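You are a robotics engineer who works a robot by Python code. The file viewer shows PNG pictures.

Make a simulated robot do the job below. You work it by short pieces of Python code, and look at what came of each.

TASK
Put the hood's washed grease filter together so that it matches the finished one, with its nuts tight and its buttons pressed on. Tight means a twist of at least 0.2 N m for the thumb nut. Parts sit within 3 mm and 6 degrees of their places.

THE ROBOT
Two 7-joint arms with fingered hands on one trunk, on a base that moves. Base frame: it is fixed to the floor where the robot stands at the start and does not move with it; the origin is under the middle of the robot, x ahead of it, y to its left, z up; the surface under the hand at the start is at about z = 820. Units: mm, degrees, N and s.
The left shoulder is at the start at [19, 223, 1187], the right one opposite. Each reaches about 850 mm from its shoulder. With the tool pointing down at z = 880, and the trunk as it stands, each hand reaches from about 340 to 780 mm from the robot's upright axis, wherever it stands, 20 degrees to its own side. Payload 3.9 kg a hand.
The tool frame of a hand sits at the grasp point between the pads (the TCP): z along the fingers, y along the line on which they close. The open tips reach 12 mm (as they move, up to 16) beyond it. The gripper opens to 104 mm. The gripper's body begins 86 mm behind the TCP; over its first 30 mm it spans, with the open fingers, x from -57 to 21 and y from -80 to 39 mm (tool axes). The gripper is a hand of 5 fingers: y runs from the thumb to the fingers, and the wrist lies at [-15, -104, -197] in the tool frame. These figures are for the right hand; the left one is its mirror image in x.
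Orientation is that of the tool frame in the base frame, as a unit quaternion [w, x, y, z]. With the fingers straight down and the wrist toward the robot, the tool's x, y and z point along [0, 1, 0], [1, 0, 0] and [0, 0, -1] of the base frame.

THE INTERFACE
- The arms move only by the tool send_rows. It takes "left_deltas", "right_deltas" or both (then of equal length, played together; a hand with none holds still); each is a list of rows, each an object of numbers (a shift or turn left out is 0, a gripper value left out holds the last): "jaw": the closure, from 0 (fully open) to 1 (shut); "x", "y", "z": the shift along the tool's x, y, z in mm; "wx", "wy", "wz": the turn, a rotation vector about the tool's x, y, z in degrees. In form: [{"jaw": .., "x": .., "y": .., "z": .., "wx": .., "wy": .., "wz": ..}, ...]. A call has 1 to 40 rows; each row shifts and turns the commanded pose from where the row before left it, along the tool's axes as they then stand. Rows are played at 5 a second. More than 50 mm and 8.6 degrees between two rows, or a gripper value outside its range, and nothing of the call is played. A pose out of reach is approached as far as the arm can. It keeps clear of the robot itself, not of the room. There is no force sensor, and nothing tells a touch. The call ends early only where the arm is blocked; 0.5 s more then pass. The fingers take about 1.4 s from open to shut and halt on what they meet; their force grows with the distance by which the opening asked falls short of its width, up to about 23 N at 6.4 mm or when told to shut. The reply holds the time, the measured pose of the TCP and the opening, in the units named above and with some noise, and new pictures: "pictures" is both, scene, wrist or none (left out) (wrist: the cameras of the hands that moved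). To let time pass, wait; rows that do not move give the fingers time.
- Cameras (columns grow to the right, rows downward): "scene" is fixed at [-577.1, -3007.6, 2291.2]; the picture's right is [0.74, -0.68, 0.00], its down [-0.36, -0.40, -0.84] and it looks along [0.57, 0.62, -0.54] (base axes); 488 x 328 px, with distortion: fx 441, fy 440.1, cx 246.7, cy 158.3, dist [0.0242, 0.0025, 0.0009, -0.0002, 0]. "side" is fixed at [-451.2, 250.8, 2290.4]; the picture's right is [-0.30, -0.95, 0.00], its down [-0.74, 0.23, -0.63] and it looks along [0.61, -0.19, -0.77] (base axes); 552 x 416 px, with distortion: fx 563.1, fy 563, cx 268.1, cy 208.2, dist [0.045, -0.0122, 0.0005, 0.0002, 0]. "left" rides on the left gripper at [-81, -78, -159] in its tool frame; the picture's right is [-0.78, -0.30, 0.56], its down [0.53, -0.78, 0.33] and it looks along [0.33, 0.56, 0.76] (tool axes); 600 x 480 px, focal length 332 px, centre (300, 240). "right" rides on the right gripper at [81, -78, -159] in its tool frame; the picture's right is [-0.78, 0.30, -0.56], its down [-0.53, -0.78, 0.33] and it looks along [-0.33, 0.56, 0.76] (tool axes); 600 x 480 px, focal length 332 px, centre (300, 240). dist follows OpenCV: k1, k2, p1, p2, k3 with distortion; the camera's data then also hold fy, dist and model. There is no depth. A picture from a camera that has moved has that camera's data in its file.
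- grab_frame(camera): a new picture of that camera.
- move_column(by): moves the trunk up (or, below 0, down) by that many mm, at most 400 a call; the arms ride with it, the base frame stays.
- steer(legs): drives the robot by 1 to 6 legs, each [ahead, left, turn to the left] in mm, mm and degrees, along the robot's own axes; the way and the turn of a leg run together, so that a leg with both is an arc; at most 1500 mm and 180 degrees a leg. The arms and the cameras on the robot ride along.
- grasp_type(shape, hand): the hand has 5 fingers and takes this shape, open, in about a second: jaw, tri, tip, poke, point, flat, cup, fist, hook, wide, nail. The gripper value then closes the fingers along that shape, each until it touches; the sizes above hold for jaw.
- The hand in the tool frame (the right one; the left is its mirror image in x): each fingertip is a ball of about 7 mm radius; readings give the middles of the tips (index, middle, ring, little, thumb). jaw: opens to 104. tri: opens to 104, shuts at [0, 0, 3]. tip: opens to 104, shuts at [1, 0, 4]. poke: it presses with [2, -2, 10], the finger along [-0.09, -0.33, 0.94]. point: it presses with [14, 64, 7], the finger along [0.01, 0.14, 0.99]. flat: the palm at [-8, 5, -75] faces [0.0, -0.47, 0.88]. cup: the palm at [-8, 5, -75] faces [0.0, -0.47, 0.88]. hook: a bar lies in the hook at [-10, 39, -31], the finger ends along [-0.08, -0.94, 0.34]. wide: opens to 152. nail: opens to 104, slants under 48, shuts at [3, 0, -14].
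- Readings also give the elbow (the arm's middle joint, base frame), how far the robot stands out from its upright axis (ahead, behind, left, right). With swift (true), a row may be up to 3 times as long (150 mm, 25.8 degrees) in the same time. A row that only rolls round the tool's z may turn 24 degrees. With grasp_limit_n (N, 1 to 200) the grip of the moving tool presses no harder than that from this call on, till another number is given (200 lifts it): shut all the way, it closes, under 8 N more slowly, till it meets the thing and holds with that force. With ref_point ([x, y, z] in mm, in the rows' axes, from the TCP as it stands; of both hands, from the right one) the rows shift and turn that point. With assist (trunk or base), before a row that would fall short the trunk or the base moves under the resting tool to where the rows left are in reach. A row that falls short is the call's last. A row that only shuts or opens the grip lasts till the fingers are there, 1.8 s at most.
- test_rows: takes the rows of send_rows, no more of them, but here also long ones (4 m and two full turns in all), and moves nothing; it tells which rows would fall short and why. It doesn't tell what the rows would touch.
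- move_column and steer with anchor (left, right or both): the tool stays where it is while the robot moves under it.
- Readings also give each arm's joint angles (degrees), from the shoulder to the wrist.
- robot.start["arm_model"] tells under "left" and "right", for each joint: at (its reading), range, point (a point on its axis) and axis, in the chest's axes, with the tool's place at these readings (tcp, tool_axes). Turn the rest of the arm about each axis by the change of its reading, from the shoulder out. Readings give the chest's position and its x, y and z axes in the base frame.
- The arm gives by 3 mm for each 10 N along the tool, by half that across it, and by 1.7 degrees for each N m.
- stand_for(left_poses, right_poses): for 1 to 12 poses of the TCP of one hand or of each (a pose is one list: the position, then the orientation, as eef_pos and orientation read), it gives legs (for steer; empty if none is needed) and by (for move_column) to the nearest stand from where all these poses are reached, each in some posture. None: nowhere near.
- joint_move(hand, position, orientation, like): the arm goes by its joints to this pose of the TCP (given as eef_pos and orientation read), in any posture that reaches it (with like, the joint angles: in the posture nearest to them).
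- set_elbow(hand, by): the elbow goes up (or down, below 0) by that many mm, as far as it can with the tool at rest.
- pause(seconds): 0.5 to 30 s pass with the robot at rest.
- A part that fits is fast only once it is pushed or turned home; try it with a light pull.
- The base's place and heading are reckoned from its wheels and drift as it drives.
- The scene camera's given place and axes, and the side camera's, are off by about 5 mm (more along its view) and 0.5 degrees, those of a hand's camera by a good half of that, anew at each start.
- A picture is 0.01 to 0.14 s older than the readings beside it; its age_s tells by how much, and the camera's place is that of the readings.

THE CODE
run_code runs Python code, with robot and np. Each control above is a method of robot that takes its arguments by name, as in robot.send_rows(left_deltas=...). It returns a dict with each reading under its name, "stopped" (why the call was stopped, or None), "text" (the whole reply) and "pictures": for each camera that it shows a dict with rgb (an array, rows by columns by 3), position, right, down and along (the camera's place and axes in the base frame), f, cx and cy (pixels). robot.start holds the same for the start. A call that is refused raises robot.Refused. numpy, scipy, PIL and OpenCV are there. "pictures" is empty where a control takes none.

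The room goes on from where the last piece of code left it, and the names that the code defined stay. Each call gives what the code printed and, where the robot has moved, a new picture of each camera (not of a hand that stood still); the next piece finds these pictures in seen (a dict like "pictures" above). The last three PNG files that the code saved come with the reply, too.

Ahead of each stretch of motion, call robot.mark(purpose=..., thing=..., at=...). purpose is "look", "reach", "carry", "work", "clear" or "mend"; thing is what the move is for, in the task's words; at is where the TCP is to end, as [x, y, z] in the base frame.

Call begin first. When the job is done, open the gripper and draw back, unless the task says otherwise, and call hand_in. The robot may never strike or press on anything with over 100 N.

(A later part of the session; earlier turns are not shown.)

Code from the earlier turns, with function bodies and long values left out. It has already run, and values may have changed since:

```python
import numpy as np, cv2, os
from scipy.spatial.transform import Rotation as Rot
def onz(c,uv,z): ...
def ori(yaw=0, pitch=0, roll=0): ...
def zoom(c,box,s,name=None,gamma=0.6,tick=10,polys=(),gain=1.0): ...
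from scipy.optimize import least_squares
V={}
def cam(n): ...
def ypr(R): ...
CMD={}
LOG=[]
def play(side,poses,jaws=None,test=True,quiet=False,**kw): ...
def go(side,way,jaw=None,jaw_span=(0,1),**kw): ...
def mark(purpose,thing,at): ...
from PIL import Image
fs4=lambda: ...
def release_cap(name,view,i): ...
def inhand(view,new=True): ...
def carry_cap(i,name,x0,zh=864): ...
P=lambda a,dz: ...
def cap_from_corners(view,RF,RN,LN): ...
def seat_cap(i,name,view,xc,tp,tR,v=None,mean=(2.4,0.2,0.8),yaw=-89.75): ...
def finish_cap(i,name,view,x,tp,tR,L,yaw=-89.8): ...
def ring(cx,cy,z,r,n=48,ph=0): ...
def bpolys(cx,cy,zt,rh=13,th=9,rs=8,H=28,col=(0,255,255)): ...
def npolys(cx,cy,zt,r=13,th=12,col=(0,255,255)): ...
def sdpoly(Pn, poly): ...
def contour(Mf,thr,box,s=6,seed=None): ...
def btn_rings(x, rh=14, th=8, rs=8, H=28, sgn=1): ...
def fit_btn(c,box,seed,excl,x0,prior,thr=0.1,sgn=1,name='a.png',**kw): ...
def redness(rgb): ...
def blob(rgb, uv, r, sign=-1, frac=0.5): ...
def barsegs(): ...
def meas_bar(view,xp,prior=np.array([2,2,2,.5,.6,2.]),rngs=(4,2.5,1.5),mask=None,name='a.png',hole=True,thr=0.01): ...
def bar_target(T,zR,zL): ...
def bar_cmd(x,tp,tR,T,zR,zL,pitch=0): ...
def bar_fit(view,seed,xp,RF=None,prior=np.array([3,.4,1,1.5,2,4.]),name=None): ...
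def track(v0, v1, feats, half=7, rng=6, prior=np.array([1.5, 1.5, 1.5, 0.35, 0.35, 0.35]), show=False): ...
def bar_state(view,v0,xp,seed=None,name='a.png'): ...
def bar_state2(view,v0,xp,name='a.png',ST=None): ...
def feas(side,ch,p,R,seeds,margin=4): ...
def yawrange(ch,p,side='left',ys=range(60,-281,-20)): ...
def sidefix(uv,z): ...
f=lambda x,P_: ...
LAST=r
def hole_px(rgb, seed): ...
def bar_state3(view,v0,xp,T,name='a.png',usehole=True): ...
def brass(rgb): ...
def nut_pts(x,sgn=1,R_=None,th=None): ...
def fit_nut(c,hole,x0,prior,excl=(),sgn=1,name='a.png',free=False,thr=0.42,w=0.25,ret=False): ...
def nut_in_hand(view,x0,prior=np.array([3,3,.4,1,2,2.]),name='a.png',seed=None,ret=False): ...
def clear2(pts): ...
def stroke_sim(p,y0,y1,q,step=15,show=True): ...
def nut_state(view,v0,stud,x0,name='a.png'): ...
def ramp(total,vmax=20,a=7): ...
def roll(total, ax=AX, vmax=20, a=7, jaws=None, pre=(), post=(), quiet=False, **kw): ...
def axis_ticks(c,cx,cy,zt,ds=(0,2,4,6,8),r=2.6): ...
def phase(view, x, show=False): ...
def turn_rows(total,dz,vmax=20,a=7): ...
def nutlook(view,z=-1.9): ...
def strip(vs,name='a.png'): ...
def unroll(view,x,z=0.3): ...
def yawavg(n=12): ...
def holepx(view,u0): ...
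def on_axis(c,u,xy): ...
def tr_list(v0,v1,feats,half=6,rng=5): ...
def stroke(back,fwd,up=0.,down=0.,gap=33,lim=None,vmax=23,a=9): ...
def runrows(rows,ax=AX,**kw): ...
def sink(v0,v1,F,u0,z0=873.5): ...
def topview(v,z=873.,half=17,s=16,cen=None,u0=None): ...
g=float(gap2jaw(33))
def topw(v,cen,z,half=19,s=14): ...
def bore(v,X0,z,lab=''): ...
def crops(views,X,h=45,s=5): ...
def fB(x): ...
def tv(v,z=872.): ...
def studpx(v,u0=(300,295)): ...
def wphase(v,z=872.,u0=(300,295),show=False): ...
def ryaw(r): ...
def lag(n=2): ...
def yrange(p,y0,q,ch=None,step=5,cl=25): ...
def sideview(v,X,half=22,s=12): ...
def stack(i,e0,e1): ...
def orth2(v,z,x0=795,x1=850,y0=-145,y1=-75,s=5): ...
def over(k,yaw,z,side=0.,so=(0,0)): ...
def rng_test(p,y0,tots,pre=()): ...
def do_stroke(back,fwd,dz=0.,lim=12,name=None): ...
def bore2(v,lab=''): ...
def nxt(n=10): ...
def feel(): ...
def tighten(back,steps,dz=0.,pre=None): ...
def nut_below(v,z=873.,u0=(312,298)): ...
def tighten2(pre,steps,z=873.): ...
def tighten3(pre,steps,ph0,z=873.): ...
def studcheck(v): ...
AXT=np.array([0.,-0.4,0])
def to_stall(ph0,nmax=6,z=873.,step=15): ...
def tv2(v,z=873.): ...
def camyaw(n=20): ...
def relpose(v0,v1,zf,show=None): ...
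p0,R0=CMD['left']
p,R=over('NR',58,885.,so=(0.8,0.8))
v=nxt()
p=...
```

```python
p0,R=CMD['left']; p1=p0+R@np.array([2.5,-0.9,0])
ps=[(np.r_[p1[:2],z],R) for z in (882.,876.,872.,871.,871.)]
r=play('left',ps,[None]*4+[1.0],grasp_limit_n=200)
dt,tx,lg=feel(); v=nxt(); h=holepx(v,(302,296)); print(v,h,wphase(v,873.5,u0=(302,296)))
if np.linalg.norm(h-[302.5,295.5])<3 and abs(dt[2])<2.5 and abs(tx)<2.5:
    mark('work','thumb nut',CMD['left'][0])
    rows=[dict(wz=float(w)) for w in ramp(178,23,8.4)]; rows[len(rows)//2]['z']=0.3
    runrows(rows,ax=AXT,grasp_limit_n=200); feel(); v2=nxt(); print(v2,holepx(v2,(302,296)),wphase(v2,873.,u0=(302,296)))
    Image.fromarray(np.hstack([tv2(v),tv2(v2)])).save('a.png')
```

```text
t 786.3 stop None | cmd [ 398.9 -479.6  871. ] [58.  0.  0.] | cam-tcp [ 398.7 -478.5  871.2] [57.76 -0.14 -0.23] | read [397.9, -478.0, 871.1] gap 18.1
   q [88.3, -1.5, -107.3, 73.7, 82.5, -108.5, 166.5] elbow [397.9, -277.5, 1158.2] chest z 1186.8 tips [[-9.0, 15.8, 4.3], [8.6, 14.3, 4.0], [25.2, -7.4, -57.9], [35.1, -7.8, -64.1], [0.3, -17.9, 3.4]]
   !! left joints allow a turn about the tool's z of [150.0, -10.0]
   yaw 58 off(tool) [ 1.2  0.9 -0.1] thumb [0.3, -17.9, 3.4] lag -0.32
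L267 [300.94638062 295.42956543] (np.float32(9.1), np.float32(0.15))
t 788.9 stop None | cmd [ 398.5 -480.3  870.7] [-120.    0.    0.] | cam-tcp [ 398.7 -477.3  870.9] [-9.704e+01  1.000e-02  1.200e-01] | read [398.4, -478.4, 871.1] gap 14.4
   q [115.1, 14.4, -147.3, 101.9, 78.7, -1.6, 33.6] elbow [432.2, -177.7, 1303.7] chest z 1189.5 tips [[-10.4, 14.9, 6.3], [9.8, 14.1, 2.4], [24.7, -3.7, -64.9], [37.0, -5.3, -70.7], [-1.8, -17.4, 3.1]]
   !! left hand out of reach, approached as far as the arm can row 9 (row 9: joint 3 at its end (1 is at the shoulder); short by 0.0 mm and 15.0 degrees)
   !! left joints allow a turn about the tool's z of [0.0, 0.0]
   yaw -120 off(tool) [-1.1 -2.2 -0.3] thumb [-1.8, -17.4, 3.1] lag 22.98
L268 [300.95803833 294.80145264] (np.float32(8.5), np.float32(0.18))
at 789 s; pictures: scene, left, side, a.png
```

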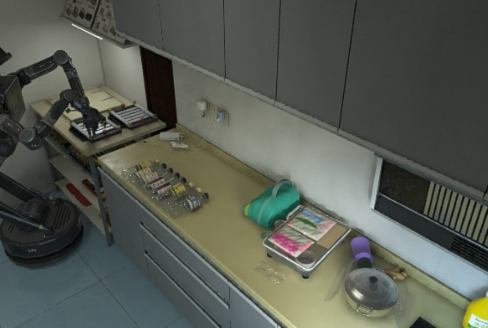

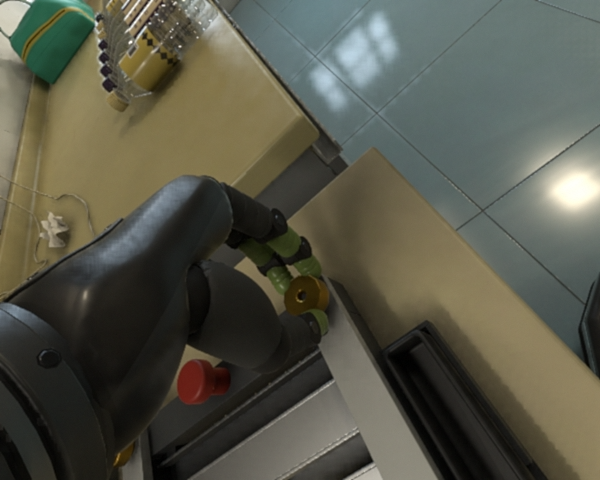

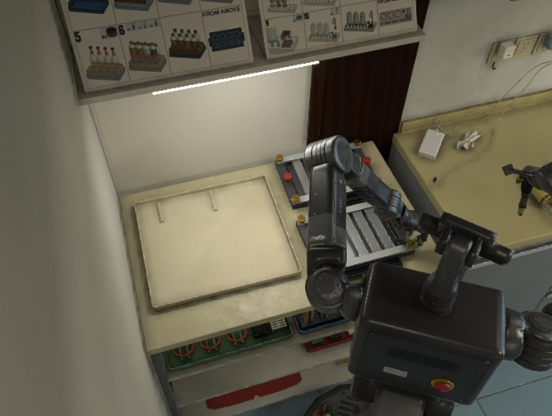

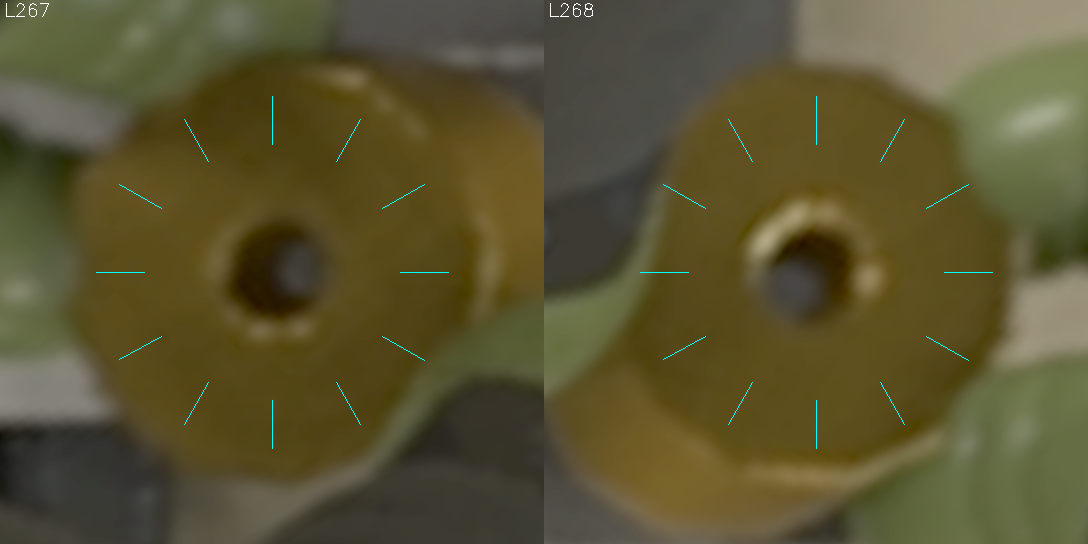

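```python
print(LAST['text'])
print(robot.test_rows(left_deltas=[dict(x=0.)])['text'])
tips=np.array(LAST['left_fingertips'])
for y in (-97,-112):
    print(y,(np.array([398.5,-480.1,870.7])+tips@ori(y).T).round(0).tolist())
print(robot.test_rows(left_deltas=[dict(jaw=g)]+[dict(wz=float(w)) for w in ramp(-150,23,8.4)],ref_point=[0,-0.4,0])['text'])
```

```text
t: 788.9
left_eef_pos: [398.4, -478.4, 871.1]
left_orientation: [0.002, 0.998, -0.061, 0.002]
left_finger_gap: 14.4
left_shape: tri
left_fingertips: [[-10.4, 14.9, 6.3], [9.8, 14.1, 2.4], [24.7, -3.7, -64.9], [37.0, -5.3, -70.7], [-1.8, -17.4, 3.1]]
left_joint angles: [115.1, 14.4, -147.3, 101.9, 78.7, -1.6, 33.6]
left_elbow: [432.2, -177.7, 1303.7]
left hand out of reach, approached as far as the arm can: row 9 (row 9: joint 3 at its end (1 is at the shoulder); short by 0.0 mm and 15.0 degrees)
right_eef_pos: [330.9, -739.6, 1077.7]
right_orientation: [-0.002, 0.88, 0.474, 0.0]
right_finger_gap: 103.5
right_shape: jaw
right_fingertips: [[5.0, 57.6, 3.2], [-11.5, 58.8, 4.2], [-27.8, 58.2, -0.1], [-43.2, 57.3, -18.5], [0.2, -59.0, 2.3]]
right_joint angles: [74.6, 44.4, -50.0, 102.8, -125.3, 94.2, -136.3]
right_elbow: [-23.8, -759.3, 1131.0]
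left joints allow a turn about the tool's z of: [0.0, 0.0]
trunk travel left (down, up): [-301.0, 91.0]
robot x, y, heading: [3.3, -247.6, -33.2]
stands out: [616.0, 364.0, 362.0, 522.0]
chest position: [-11.1, -239.9, 1189.5]
chest axes: [[0.8355, -0.5485, -0.0315], [0.5488, 0.8359, 0.0008], [0.0259, -0.0179, 0.9995]]
every row is in reach
left fingertips at the last pose, as now bent (base frame): [[385.0, -491.0, 865.0], [405.0, -494.0, 867.0], [422.0, -478.0, 935.0], [434.0, -478.0, 941.0], [398.0, -461.0, 867.0]]
-97 [[386.0, -494.0, 864.0], [407.0, -495.0, 868.0], [423.0, -479.0, 936.0], [436.0, -479.0, 941.0], [399.0, -463.0, 868.0]]
-112 [[383.0, -490.0, 864.0], [402.0, -497.0, 868.0], [423.0, -486.0, 936.0], [435.0, -489.0, 941.0], [403.0, -463.0, 868.0]]
every row is in reach
left fingertips at the last pose, as now bent (base frame): [[414.0, -473.0, 865.0], [398.0, -461.0, 867.0], [375.0, -466.0, 935.0], [364.0, -460.0, 941.0], [387.0, -493.0, 867.0]]
at 789 s; pictures: scene, side
```

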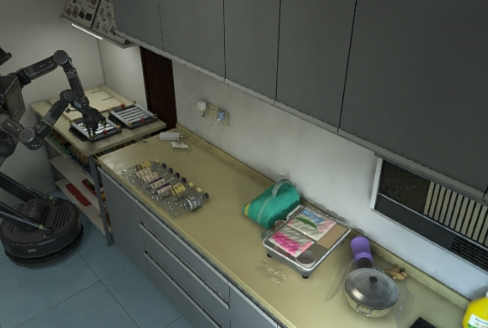

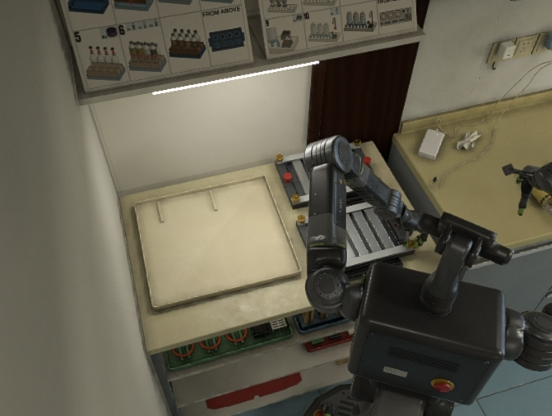

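```python
import re,json
def tipsat(rows):
    t=robot.test_rows(left_deltas=rows)['text']; m=re.search(r'base frame\): (\[\[.*?\]\])',t); return np.array(json.loads(m.group(1))) if m else None
rng_=np.random.default_rng(0); D=[]
for i in range(24):
    d=rng_.uniform(-1,1,3)*[30,30,0]+[0,0,-rng_.uniform(0,10)]; a=-rng_.uniform(0,140)
    T=tipsat([dict(x=float(d[0]),y=float(d[1]),z=float(d[2])),dict(wz=float(a))])
    if T is not None: D.append((d,a,T))
print(len(D))
def f(x):
    R=ori(*x[3:6]); t=x[6:].reshape(5,3)
    return np.r_[np.concatenate([(x[:3]+R@d+t@(R@Rot.from_euler('z',a,degrees=True).as_matrix()).T-T).ravel() for d,a,T in D])/0.3,(t-tips).ravel()/0.8]
s=least_squares(f,np.r_[398,-479,870.7,-97,0,0,tips.ravel()]); print(s.x[:6].round(2),s.x[6:].reshape(5,3).round(1),s.fun.std())
```

```text
24
[ 3.9704e+02 -4.7875e+02  8.7027e+02 -9.6970e+01 -1.3000e-01  4.0000e-01] [[-10.   13.9   5.3]
 [ 10.   14.1   3.3]
 [ 24.9  -4.  -64.8]
 [ 36.9  -4.8 -70.8]
 [ -1.  -18.    3.2]] 0.9446517010363689
at 789 s; pictures: scene, side
```

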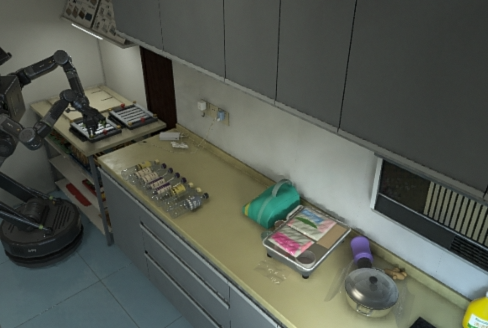

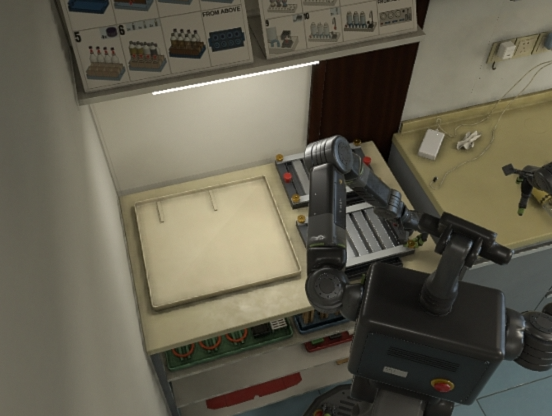

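```python
CMD['left']=(np.array([398.5,-480.2,870.7]),ori(-97))
rb=[dict(wz=float(w)) for w in ramp(-150,23,8.4)]
rows=[dict(jaw=g)]+rb+[dict(jaw=1.)]+[dict(wz=float(w)) for w in ramp(75,20,8)]
runrows(rows,ax=AXT,grasp_limit_n=200); feel(); v=nxt(); print(v,holepx(v,(302,296)),wphase(v,873.,u0=(302,296)))
Image.fromarray(np.hstack([tv2('L268'),tv2(v)])).save('a.png')
```

```text
t 794.5 stop None | cmd [ 398.9 -480.   870.7] [-22.   0.   0.] | cam-tcp [ 398.1 -476.2  870.4] [-21.78  -0.12   0.57] | read [398.4, -475.6, 869.9] gap 17.4
   q [98.6, 14.3, -118.8, 108.7, 50.7, -76.8, 117.9] elbow [448.1, -194.1, 1209.0] chest z 1181.8 tips [[-8.2, 16.7, 3.8], [10.1, 13.2, 2.8], [24.6, -6.0, -65.5], [37.1, -7.3, -70.3], [-1.6, -16.4, 3.0]]
   !! left joints allow a turn about the tool's z of [70.0, -90.0]
   yaw -22 off(tool) [ 3.5 -2.2  0.6] thumb [-1.6, -16.4, 3.0] lag 0.23
L269 [304.03985596 291.39474487] (np.float32(9.3), np.float32(0.12))
at 794 s; pictures: scene, left, side, a.png
```

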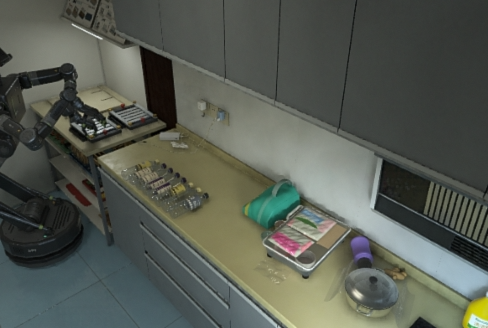

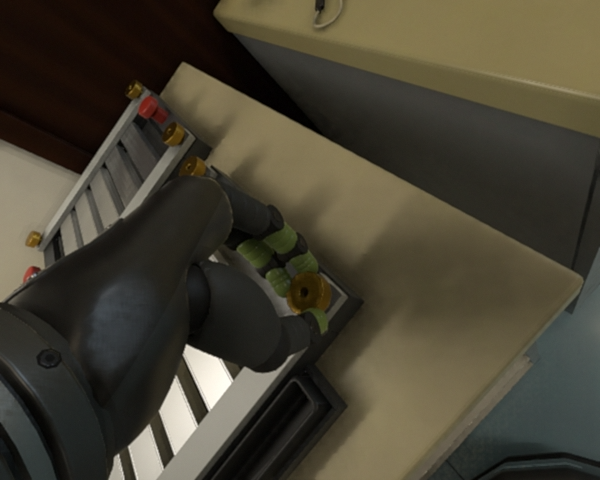

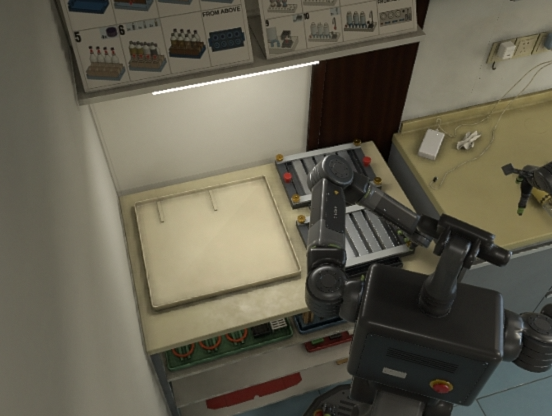

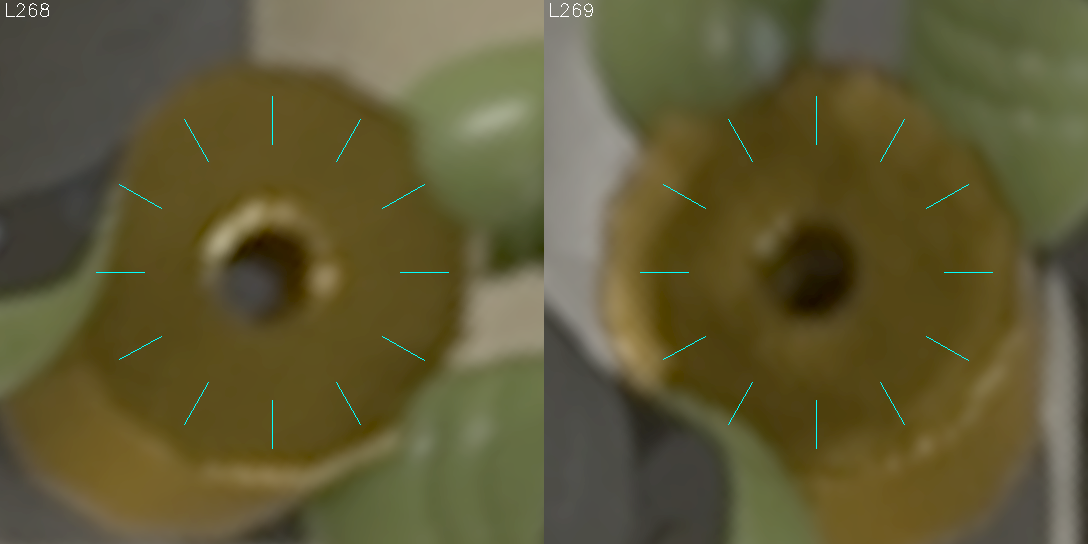

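```python
def cmdpose(lo=-60,hi=60,n=24):
    tips=np.array(LAST['left_fingertips']); D=[]
    for i in range(n):
        d=rng_.uniform(-1,1,3)*[30,30,0]+[0,0,-rng_.uniform(0,10)]; a=rng_.uniform(lo,hi)
        T=tipsat([dict(x=float(d[0]),y=float(d[1]),z=float(d[2])),dict(wz=float(a))])
        if T is not None: D.append((d,a,T))
    def f(x):
        R=ori(*x[3:6]); t=x[6:].reshape(5,3)
        return np.r_[np.concatenate([(x[:3]+R@d+t@(R@Rot.from_euler('z',a,degrees=True).as_matrix()).T-T).ravel() for d,a,T in D])/0.3,(t-tips).ravel()/0.8]
    s=least_squares(f,np.r_[CMD['left'][0],ypr(CMD['left'][1]),tips.ravel()]); print(len(D),s.x[:6].round(2),s.x[6:].reshape(5,3)[[0,1,4]].round(1).tolist(),s.fun.std().round(2)); return s.x[:6]
np.set_printoptions(suppress=True)
cmdpose(-75,60); print(CMD['left'][0],LAST['left_eef_pos'],LOG[-1][2])
Image.fromarray(np.hstack([zoom(cam(k),(265,260,335,330),7) for k in ('L267','L268','L269')])).save('a.png')
```

```text
24 [ 397.42 -478.42  869.9   -22.01   -0.15    0.13] [[-8.1, 17.0, 3.8], [10.0, 13.0, 2.7], [-1.0, -17.0, 2.7]] 0.89
[ 398.91962128 -479.95282418  870.7       ] [398.4, -475.6, 869.9] [ 398.05509296 -476.19821175  870.36961655]
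at 794 s; pictures: scene, side, a.png
```

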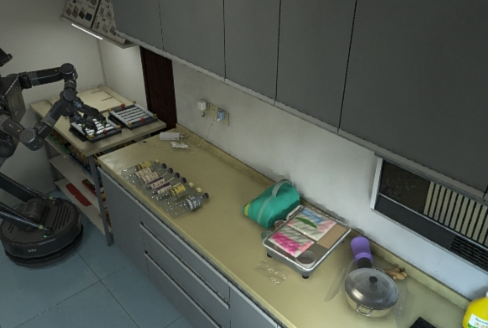

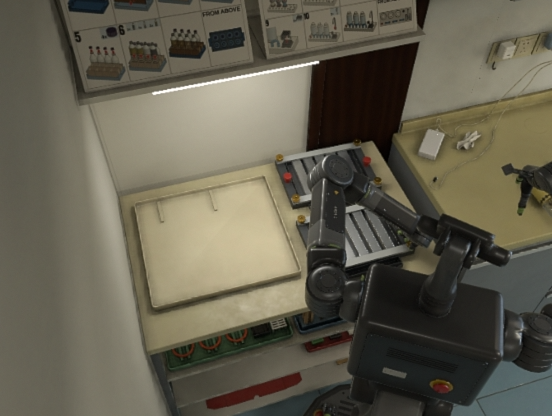

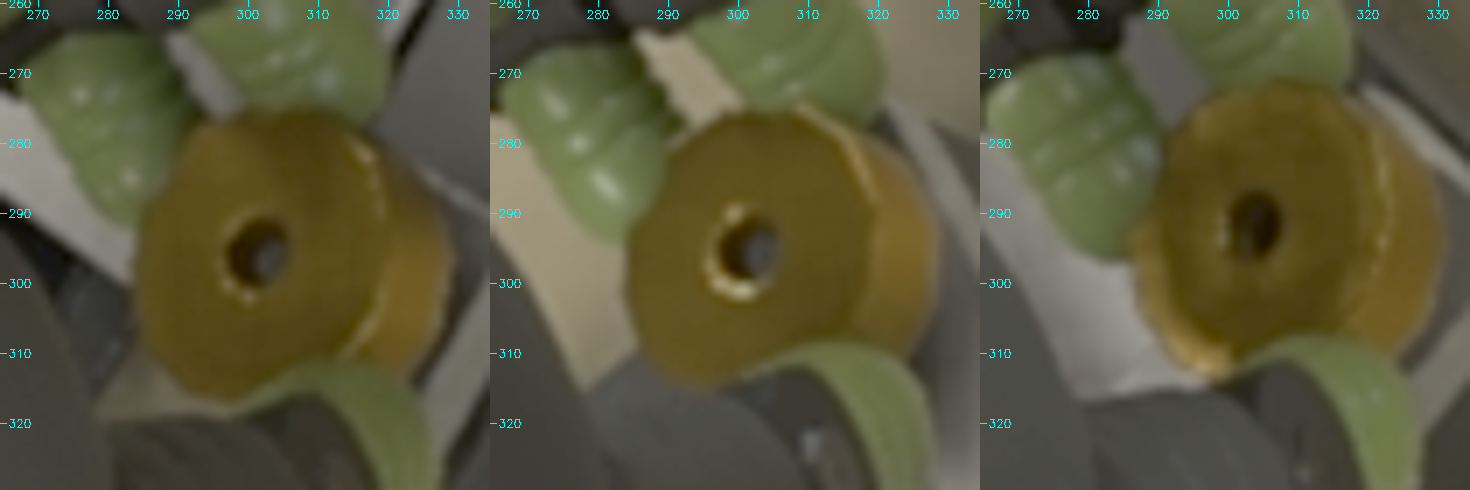

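```python
def steps(ph0,vs,n=4,step=15,first={}):
    still=0
    for i in range(n):
        r0=dict(wz=step/2); 
        if i==0: r0.update(first)
        runrows([r0,dict(wz=step/2)],ax=AXT,grasp_limit_n=200); dt,tx,lg=feel(); vs.append(nxt()); h=holepx(vs[-1],(303,294)); ph,q_=wphase(vs[-1],873.,u0=tuple(h))
        mv=(ph0-ph+7)%30-7; ph0=ph; print('   ',vs[-1],'phase',ph,q_,'nut moved',round(float(mv),1),'hole',h.round(1))
        still=still+1 if mv<5.5 else 0
        if still>=2 or tx<-6 or abs(dt[2])>3 or np.hypot(*dt[:2])>4.6: break
    Image.fromarray(np.hstack([cv2.resize(topview(v,z=873.,cen=onz(cam(v),holepx(v,(303,294)),873.)),(400,400)) for v in vs[-5:]])).save('a.png'); return ph0
vs=['L269']; ph=steps(9.3,vs,n=4,first=dict(x=-0.5,y=1.2))
```

```text
t 795.3 stop None | cmd [ 399.8 -481.   870.7] [-37.   0.   0.] | cam-tcp [ 399.3 -475.7  870.2] [-36.42  -0.09   0.54] | read [400.1, -476.2, 869.0] gap 16.7
   q [99.8, 18.1, -121.4, 111.0, 45.4, -66.2, 107.4] elbow [454.2, -175.1, 1216.3] chest z 1184.8 tips [[-8.8, 17.1, 4.1], [10.1, 13.2, 2.8], [25.8, -3.9, -65.3], [36.9, -5.2, -70.8], [-0.3, -17.3, 3.4]]
   !! left joints allow a turn about the tool's z of [50.0, -100.0]
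   yaw -37 off(tool) [ 3.9 -3.1  1.1] thumb [-0.3, -17.3, 3.4] lag 0.48
    L270 phase 23.8 0.12 nut moved 15.5 hole [302.9 292.2]
at 795 s; pictures: scene, left, side, a.png
```

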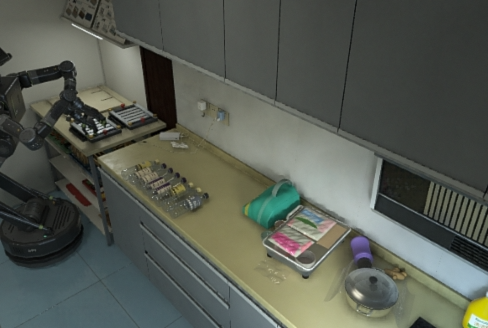

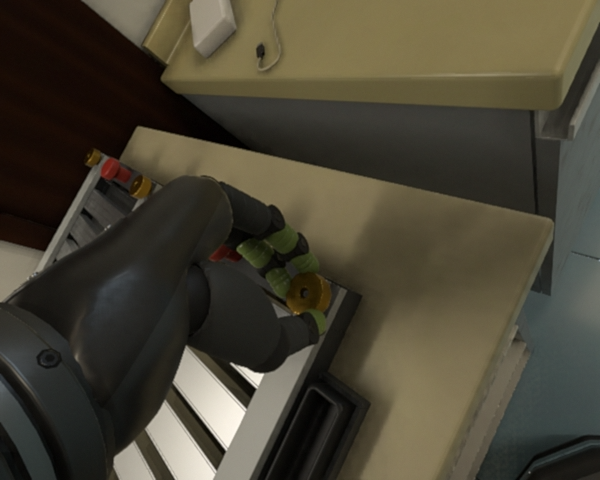

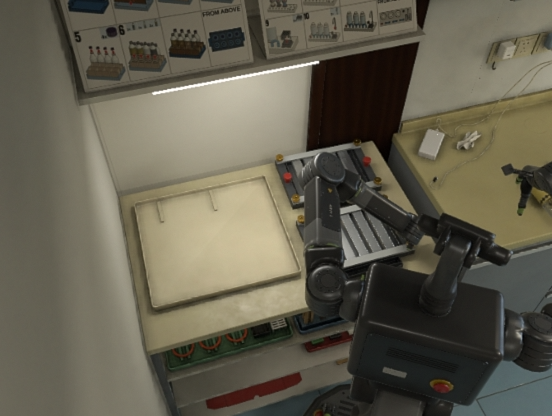

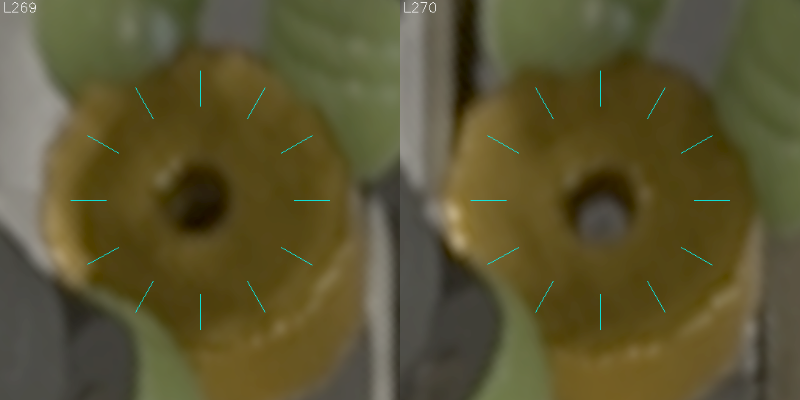

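```python
def steps(ph0,vs,n=4,step=15,first={},lim=6.5):
    still=0
    for i in range(n):
        r0=dict(wz=step/2); 
        if i==0: r0.update(first)
        runrows([r0,dict(wz=step/2)],ax=AXT,grasp_limit_n=200); dt,tx,lg=feel(); vs.append(nxt()); h=holepx(vs[-1],(303,294)); ph,q_=wphase(vs[-1],873.,u0=tuple(h))
        mv=(ph0-ph+7)%30-7; ph0=ph; print('   ',vs[-1],'phase',ph,q_,'nut moved',round(float(mv),1),'hole',h.round(1))
        still=still+1 if mv<5.5 else 0
        if still>=2 or tx<-6 or abs(dt[2])>3 or np.hypot(*dt[:2])>lim or np.linalg.norm(h-[302.5,295])>6: break
    Image.fromarray(np.hstack([cv2.resize(topview(v,z=873.,cen=onz(cam(v),holepx(v,(303,294)),873.)),(400,400)) for v in vs[-5:]])).save('a.png'); return ph0
ph=steps(ph,vs,n=3)
```

```text
t 796.2 stop None | cmd [ 399.7 -481.   870.7] [-52.   0.   0.] | cam-tcp [ 399.7 -476.1  870. ] [-51.78   0.06   0.28] | read [399.0, -475.4, 870.2] gap 16.7
   q [100.4, 21.9, -123.8, 111.1, 42.1, -53.6, 94.7] elbow [459.9, -151.5, 1227.6] chest z 1189.7 tips [[-8.8, 17.1, 4.1], [10.1, 13.2, 2.8], [25.8, -3.9, -65.3], [36.9, -5.2, -70.8], [-0.3, -17.3, 3.4]]
   !! left joints allow a turn about the tool's z of [40.0, -120.0]
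   yaw -52 off(tool) [ 3.  -4.4  0.6] thumb [-0.3, -17.3, 3.4] lag 0.20
    L271 phase 9.8 0.24 nut moved 14.0 hole [303.7 292.3]
t 797.1 stop None | cmd [ 399.6 -481.1  870.7] [-67.   0.   0.] | cam-tcp [ 401.4 -475.   869.9] [-66.18  -0.01   0.35] | read [401.1, -476.1, 869.1] gap 16.8
   q [102.2, 24.6, -126.3, 109.9, 43.2, -40.5, 80.6] elbow [462.1, -137.9, 1233.1] chest z 1191.0 tips [[-8.8, 17.1, 4.1], [9.4, 12.1, 2.5], [25.8, -3.9, -65.3], [36.9, -5.2, -70.8], [-0.3, -17.3, 3.4]]
   !! left joints allow a turn about the tool's z of [20.0, -130.0]
   yaw -67 off(tool) [ 3.7 -4.5  1.2] thumb [-0.3, -17.3, 3.4] lag 0.79
    L272 phase 5.5 0.2 nut moved 4.3 hole [304.9 290.9]
t 798.0 stop None | cmd [ 399.5 -481.1  870.7] [-82.   0.   0.] | cam-tcp [ 405.5 -476.8  869.5] [-81.41  -0.02   0.82] | read [405.1, -477.9, 870.2] gap 13.1
   q [103.8, 26.4, -127.8, 106.9, 52.6, -28.1, 58.3] elbow [465.6, -126.8, 1237.3] chest z 1187.3 tips [[-8.8, 17.1, 4.1], [9.2, 8.2, 2.4], [25.8, -3.9, -65.3], [36.9, -5.2, -70.8], [7.4, -11.4, -0.6]]
   !! left joints allow a turn about the tool's z of [10.0, -150.0]
   yaw -82 off(tool) [ 6.3 -2.9  0.9] thumb [7.4, -11.4, -0.6] lag 0.54
    L273 phase 6.2 0.29 nut moved -0.7 hole [310.9 291.1]
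at 798 s; pictures: scene, left, side, a.png
```

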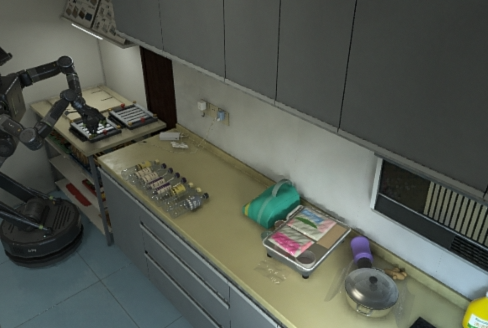

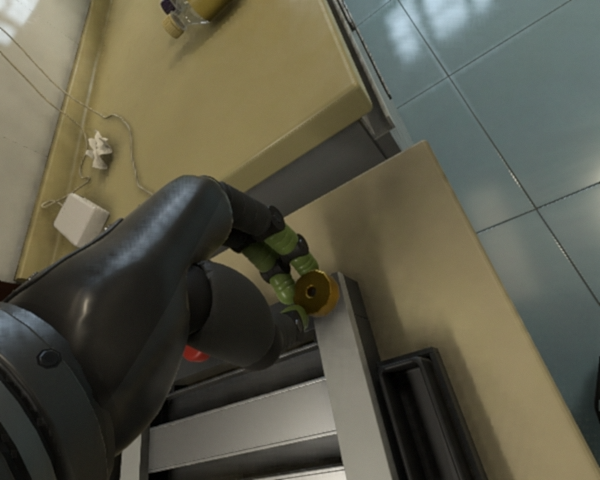

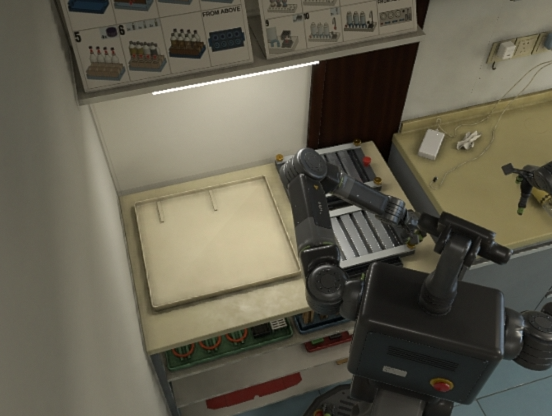

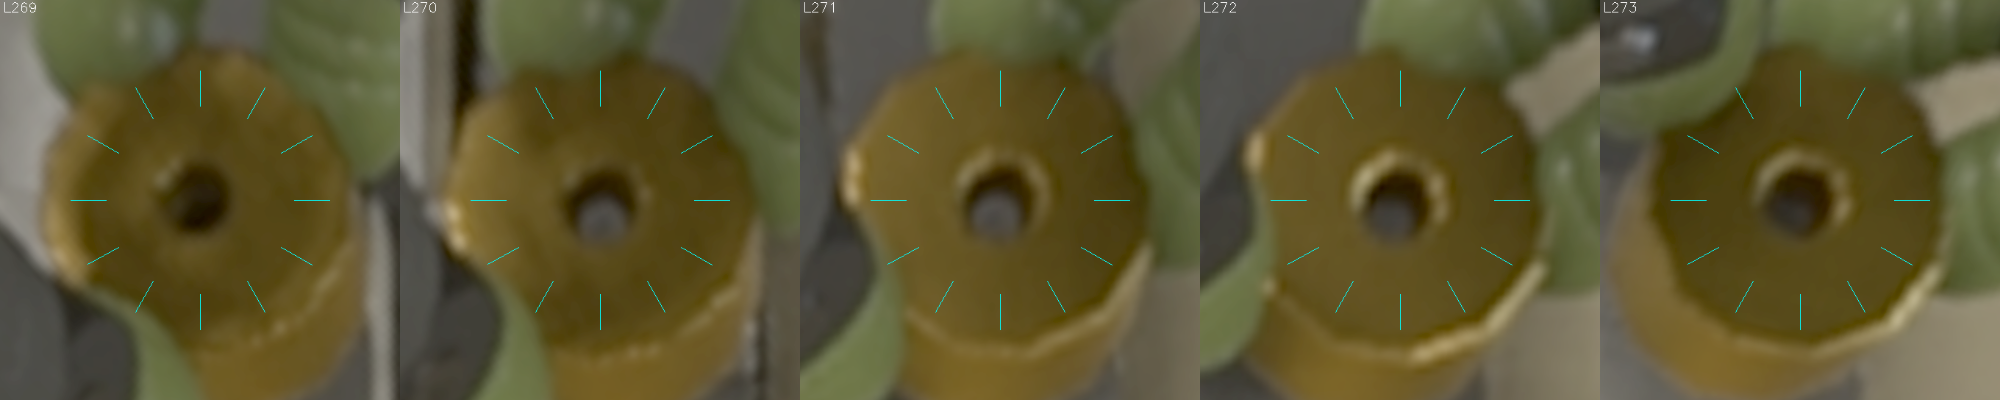

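```python
mark('mend','thumb nut',CMD['left'][0])
r=play('left',[CMD['left']],[g]); feel(); v=nxt(); h=holepx(v,(305,293)); print(v,h,wphase(v,873.,u0=tuple(h)))
x=nut_below(v,z=873.,u0=tuple(h))
relpose('L273',v,850)
```

```text
t 799.7 stop None | cmd [ 399.5 -481.1  870.7] [-82.   0.   0.] | cam-tcp [ 398.6 -478.2  869.6] [-81.78  -0.01   0.27] | read [398.8, -478.7, 870.5] gap 35.1
   q [103.8, 26.0, -127.8, 107.0, 53.1, -27.7, 58.2] elbow [460.7, -127.8, 1238.7] chest z 1186.6 tips [[-9.6, 22.4, 4.3], [8.8, 23.8, 4.4], [24.9, -6.2, -56.3], [37.3, -7.9, -64.4], [0.3, -25.6, 2.7]]
   !! left joints allow a turn about the tool's z of [10.0, -150.0]
   yaw -82 off(tool) [-0.4 -2.7  0.7] thumb [0.3, -25.6, 2.7] lag 0.18
L274 [305.65457153 296.48794556] (np.float32(5.4), np.float32(0.3))
hole px [305.65 296.49] nut [-0.09 -2.66 -2.38  6.61 -0.    0.01 13.1  10.  ] bottom [-0.09 -2.66 12.62] rms 0.63 n 102
nut in tool [-0.09 -2.66 -2.38] world [ 398.1 -475.6  872. ]
L273 L274 19 shift [-4.32 -1.44  0.49] rot [-0.316  0.278 -0.014] sd [0.077 0.084 0.204 0.165 0.063 0.025] rms 4.5
at 800 s; pictures: scene, left, side, a.png
```

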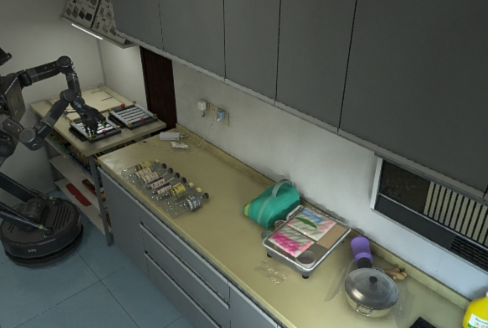

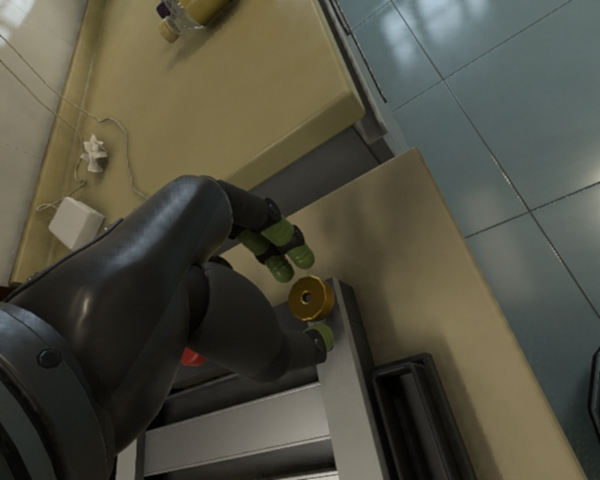

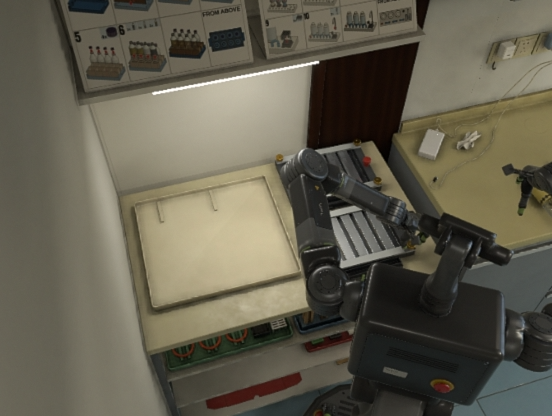

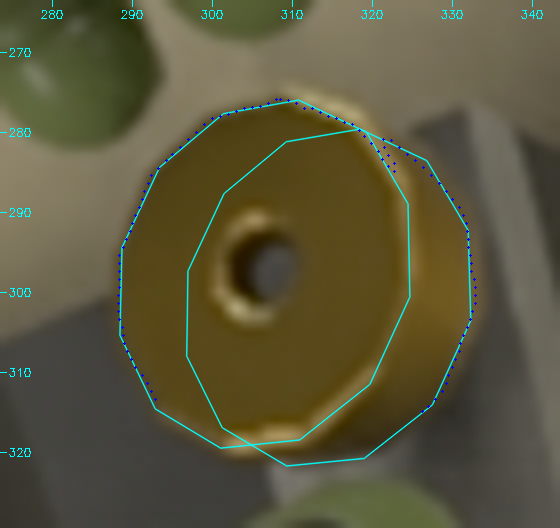

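```python
rb=[dict(wz=float(w)) for w in ramp(-115,23,8.4)]; rb[0].update(x=-1.6,y=-1.8)
runrows(rb,ax=AXT); feel(); v=nxt(); h=holepx(v,(303,295)); print(v,h,wphase(v,873.,u0=tuple(h)))
x=nut_below(v,z=873.,u0=tuple(h))
```

```text
t 801.6 stop None | cmd [ 398.  -478.9  870.7] [33.  0.  0.] | cam-tcp [ 396.9 -478.9  871.9] [33.26 -0.17 -0.27] | read [396.9, -475.9, 870.1] gap 33.8
   q [84.5, 4.1, -102.4, 86.7, 64.8, -109.2, 149.9] elbow [419.9, -248.3, 1141.6] chest z 1186.1 tips [[-9.6, 22.4, 4.3], [8.8, 23.8, 4.4], [24.5, -7.2, -55.1], [35.9, -9.0, -60.6], [-0.1, -25.1, 2.7]]
   !! left joints allow a turn about the tool's z of [120.0, -30.0]
   yaw 33 off(tool) [ 1.9 -0.1 -0.3] thumb [-0.1, -25.1, 2.7] lag 0.27
L275 [301.01400757 298.36700439] (np.float32(3.6), np.float32(0.08))
hole px [301.01 298.37] nut [ 3.19 -1.64 -1.89 12.15 -0.    0.01 13.1  10.  ] bottom [ 3.2  -1.64 13.11] rms 1.08 n 105
nut in tool [ 3.19 -1.64 -1.89] world [ 393.8 -477.1  873.8]
at 802 s; pictures: scene, left, side, a.png
```

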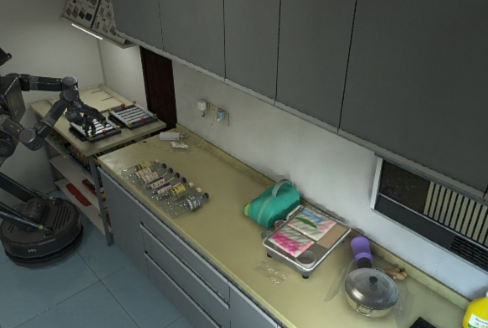

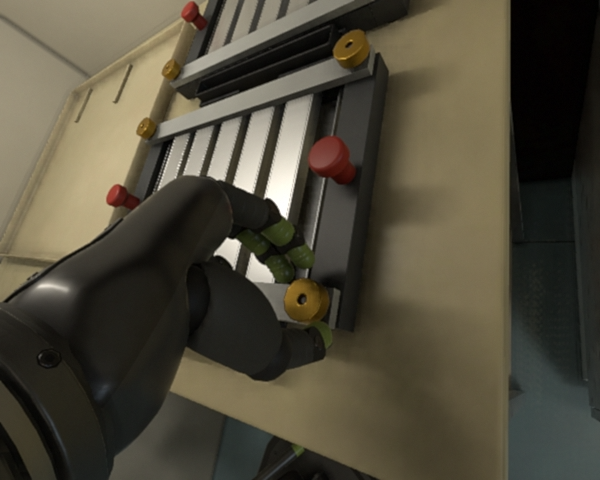

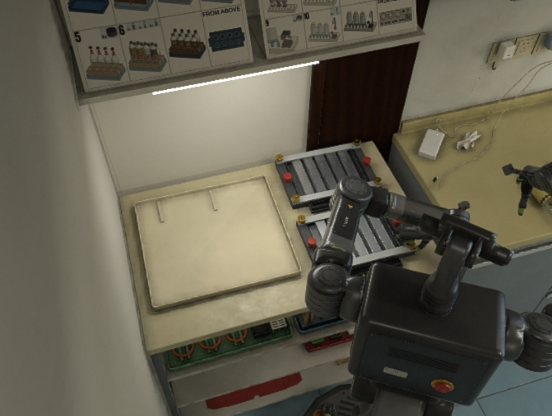

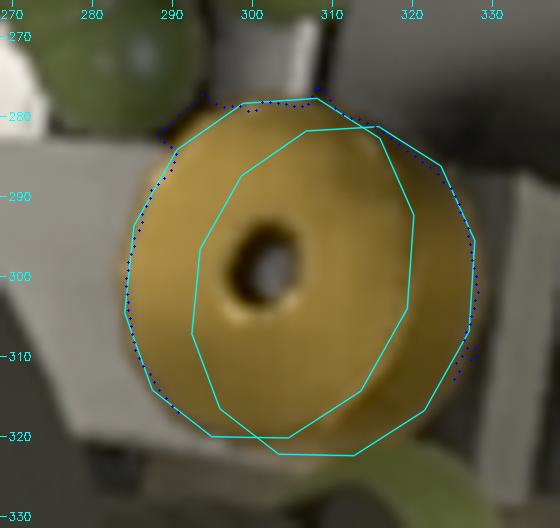

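```python
mark('work','thumb nut',CMD['left'][0])
runrows([dict(x=0.9,y=-0.9),dict(jaw=1.)],ax=AXT,grasp_limit_n=200); feel(); v=nxt(); h=holepx(v,(303,295)); print(v,h,wphase(v,873.,u0=tuple(h)))
vs=[v]; ph=steps(5.4,vs,n=2,lim=5.5)
```

```text
t 802.9 stop None | cmd [ 396.7 -478.7  870.7] [33.  0.  0.] | cam-tcp [ 395.  -479.3  870.5] [32.97 -0.09 -0.26] | read [396.3, -477.0, 870.9] gap 20.8
   q [84.5, 3.9, -102.4, 86.8, 64.8, -109.2, 149.8] elbow [413.7, -250.2, 1140.9] chest z 1186.1 tips [[-8.8, 14.7, 2.8], [8.8, 16.6, 3.4], [25.0, -6.4, -58.9], [36.3, -8.0, -63.9], [-0.8, -17.7, 1.8]]
   !! left joints allow a turn about the tool's z of [130.0, -30.0]
   yaw 33 off(tool) [ 1.  -0.6 -0. ] thumb [-0.8, -17.7, 1.8] lag -0.08
L276 [300.04711914 295.85769653] (np.float32(9.4), np.float32(0.14))
t 803.9 stop None | cmd [ 396.8 -478.8  870.7] [18.  0.  0.] | cam-tcp [ 395.3 -477.5  871.3] [18.3  -0.37  0.05] | read [394.4, -475.7, 870.1] gap 18.4
   q [86.6, 6.7, -105.6, 93.8, 60.1, -103.5, 140.8] elbow [426.1, -235.7, 1153.4] chest z 1187.7 tips [[-8.4, 14.8, 4.2], [9.3, 14.1, 3.6], [24.9, -7.0, -64.0], [35.6, -7.2, -69.0], [-3.0, -17.8, 3.3]]
   !! left joints allow a turn about the tool's z of [110.0, -50.0]
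   yaw 18 off(tool) [ 2.7 -1.2  0. ] thumb [-3.0, -17.8, 3.3] lag 0.27
    L277 phase 7.9 0.18 nut moved -2.5 hole [302.5 295.5]
t 804.8 stop None | cmd [ 396.8 -478.9  870.7] [3. 0. 0.] | cam-tcp [ 394.7 -475.1  870.2] [ 3.47 -0.15  0.31] | read [394.8, -474.6, 870.3] gap 16.5
   q [88.3, 10.3, -107.9, 100.2, 54.6, -96.9, 130.9] elbow [435.6, -217.5, 1159.8] chest z 1187.3 tips [[-10.2, 15.8, 4.1], [9.8, 13.1, 3.4], [25.7, -4.8, -64.7], [37.4, -6.1, -71.3], [-6.8, -17.6, 2.3]]
   !! left joints allow a turn about the tool's z of [100.0, -60.0]
   yaw 3 off(tool) [ 4.1 -1.9  0.5] thumb [-6.8, -17.6, 2.3] lag 0.43
    L278 phase 3.7 0.2 nut moved 4.2 hole [304.1 294.7]
at 805 s; pictures: scene, left, side, a.png
```

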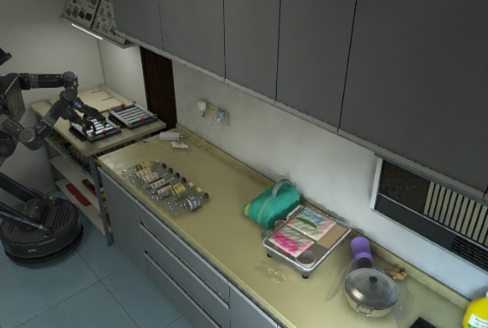

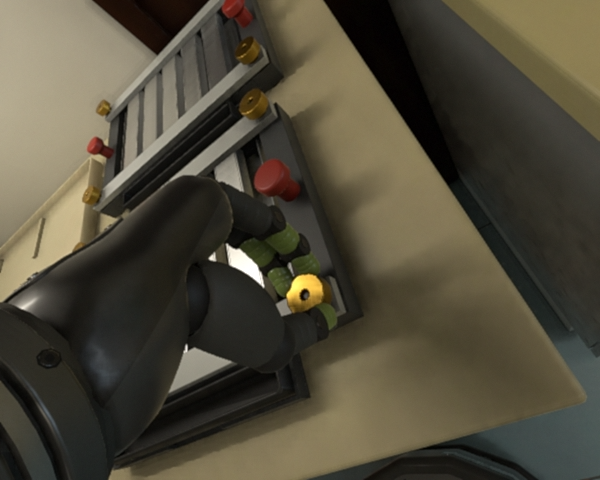

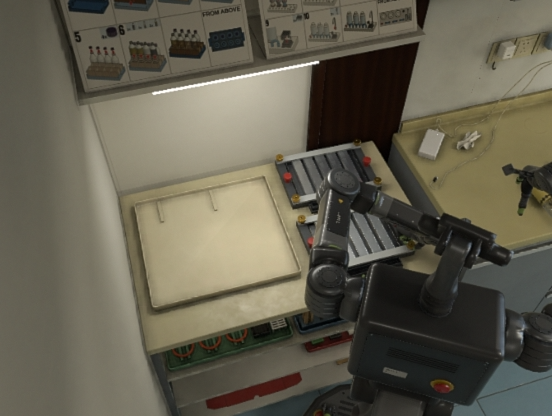

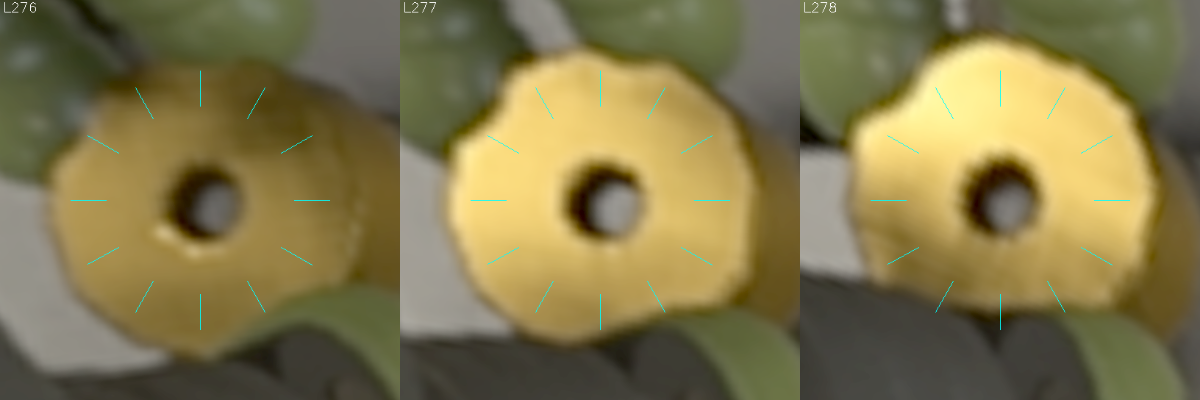

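```python
mark('clear','thumb nut',[397,-479,900])
r=play('left',[CMD['left']],[g]); feel(); v=nxt(); h=holepx(v,(302,296)); print(v,h,wphase(v,873.,u0=tuple(h)))
for zf in (850,862): relpose('L278',v,zf,'b.png')
Image.fromarray(np.hstack([topview(k,z=873.,cen=onz(cam(k),holepx(k,(303,296)),873.)) for k in ('L274','L275',v)])).save('a.png')
```

```text
t 806.3 stop None | cmd [ 396.8 -478.9  870.7] [3. 0. 0.] | cam-tcp [ 394.6 -477.9  869.6] [ 2.92 -0.22  0.16] | read [396.2, -476.7, 869.3] gap 33.9
   q [88.4, 10.4, -108.0, 100.4, 54.2, -96.6, 130.7] elbow [436.3, -222.0, 1158.9] chest z 1188.0 tips [[-9.7, 23.2, 4.2], [9.0, 24.2, 4.9], [25.4, -7.0, -58.2], [35.9, -8.7, -64.2], [-0.1, -25.5, 3.3]]
   !! left joints allow a turn about the tool's z of [100.0, -60.0]
   yaw 3 off(tool) [ 1.7 -1.3  1.2] thumb [-0.1, -25.5, 3.3] lag -0.08
L279 [300.73171997 297.4798584 ] (np.float32(5.2), np.float32(0.15))
L278 L279 89 shift [ 0.82 -2.3   0.1 ] rot [-0.258 -0.126 -0.558] sd [0.156 0.069 0.173 0.015 0.021 0.012] rms 0.61
L278 L279 93 shift [ 0.82 -2.25  0.12] rot [-0.259 -0.122 -0.557] sd [0.144 0.063 0.151 0.015 0.02  0.012] rms 0.6
at 806 s; pictures: scene, left, side, b.png, a.png
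```

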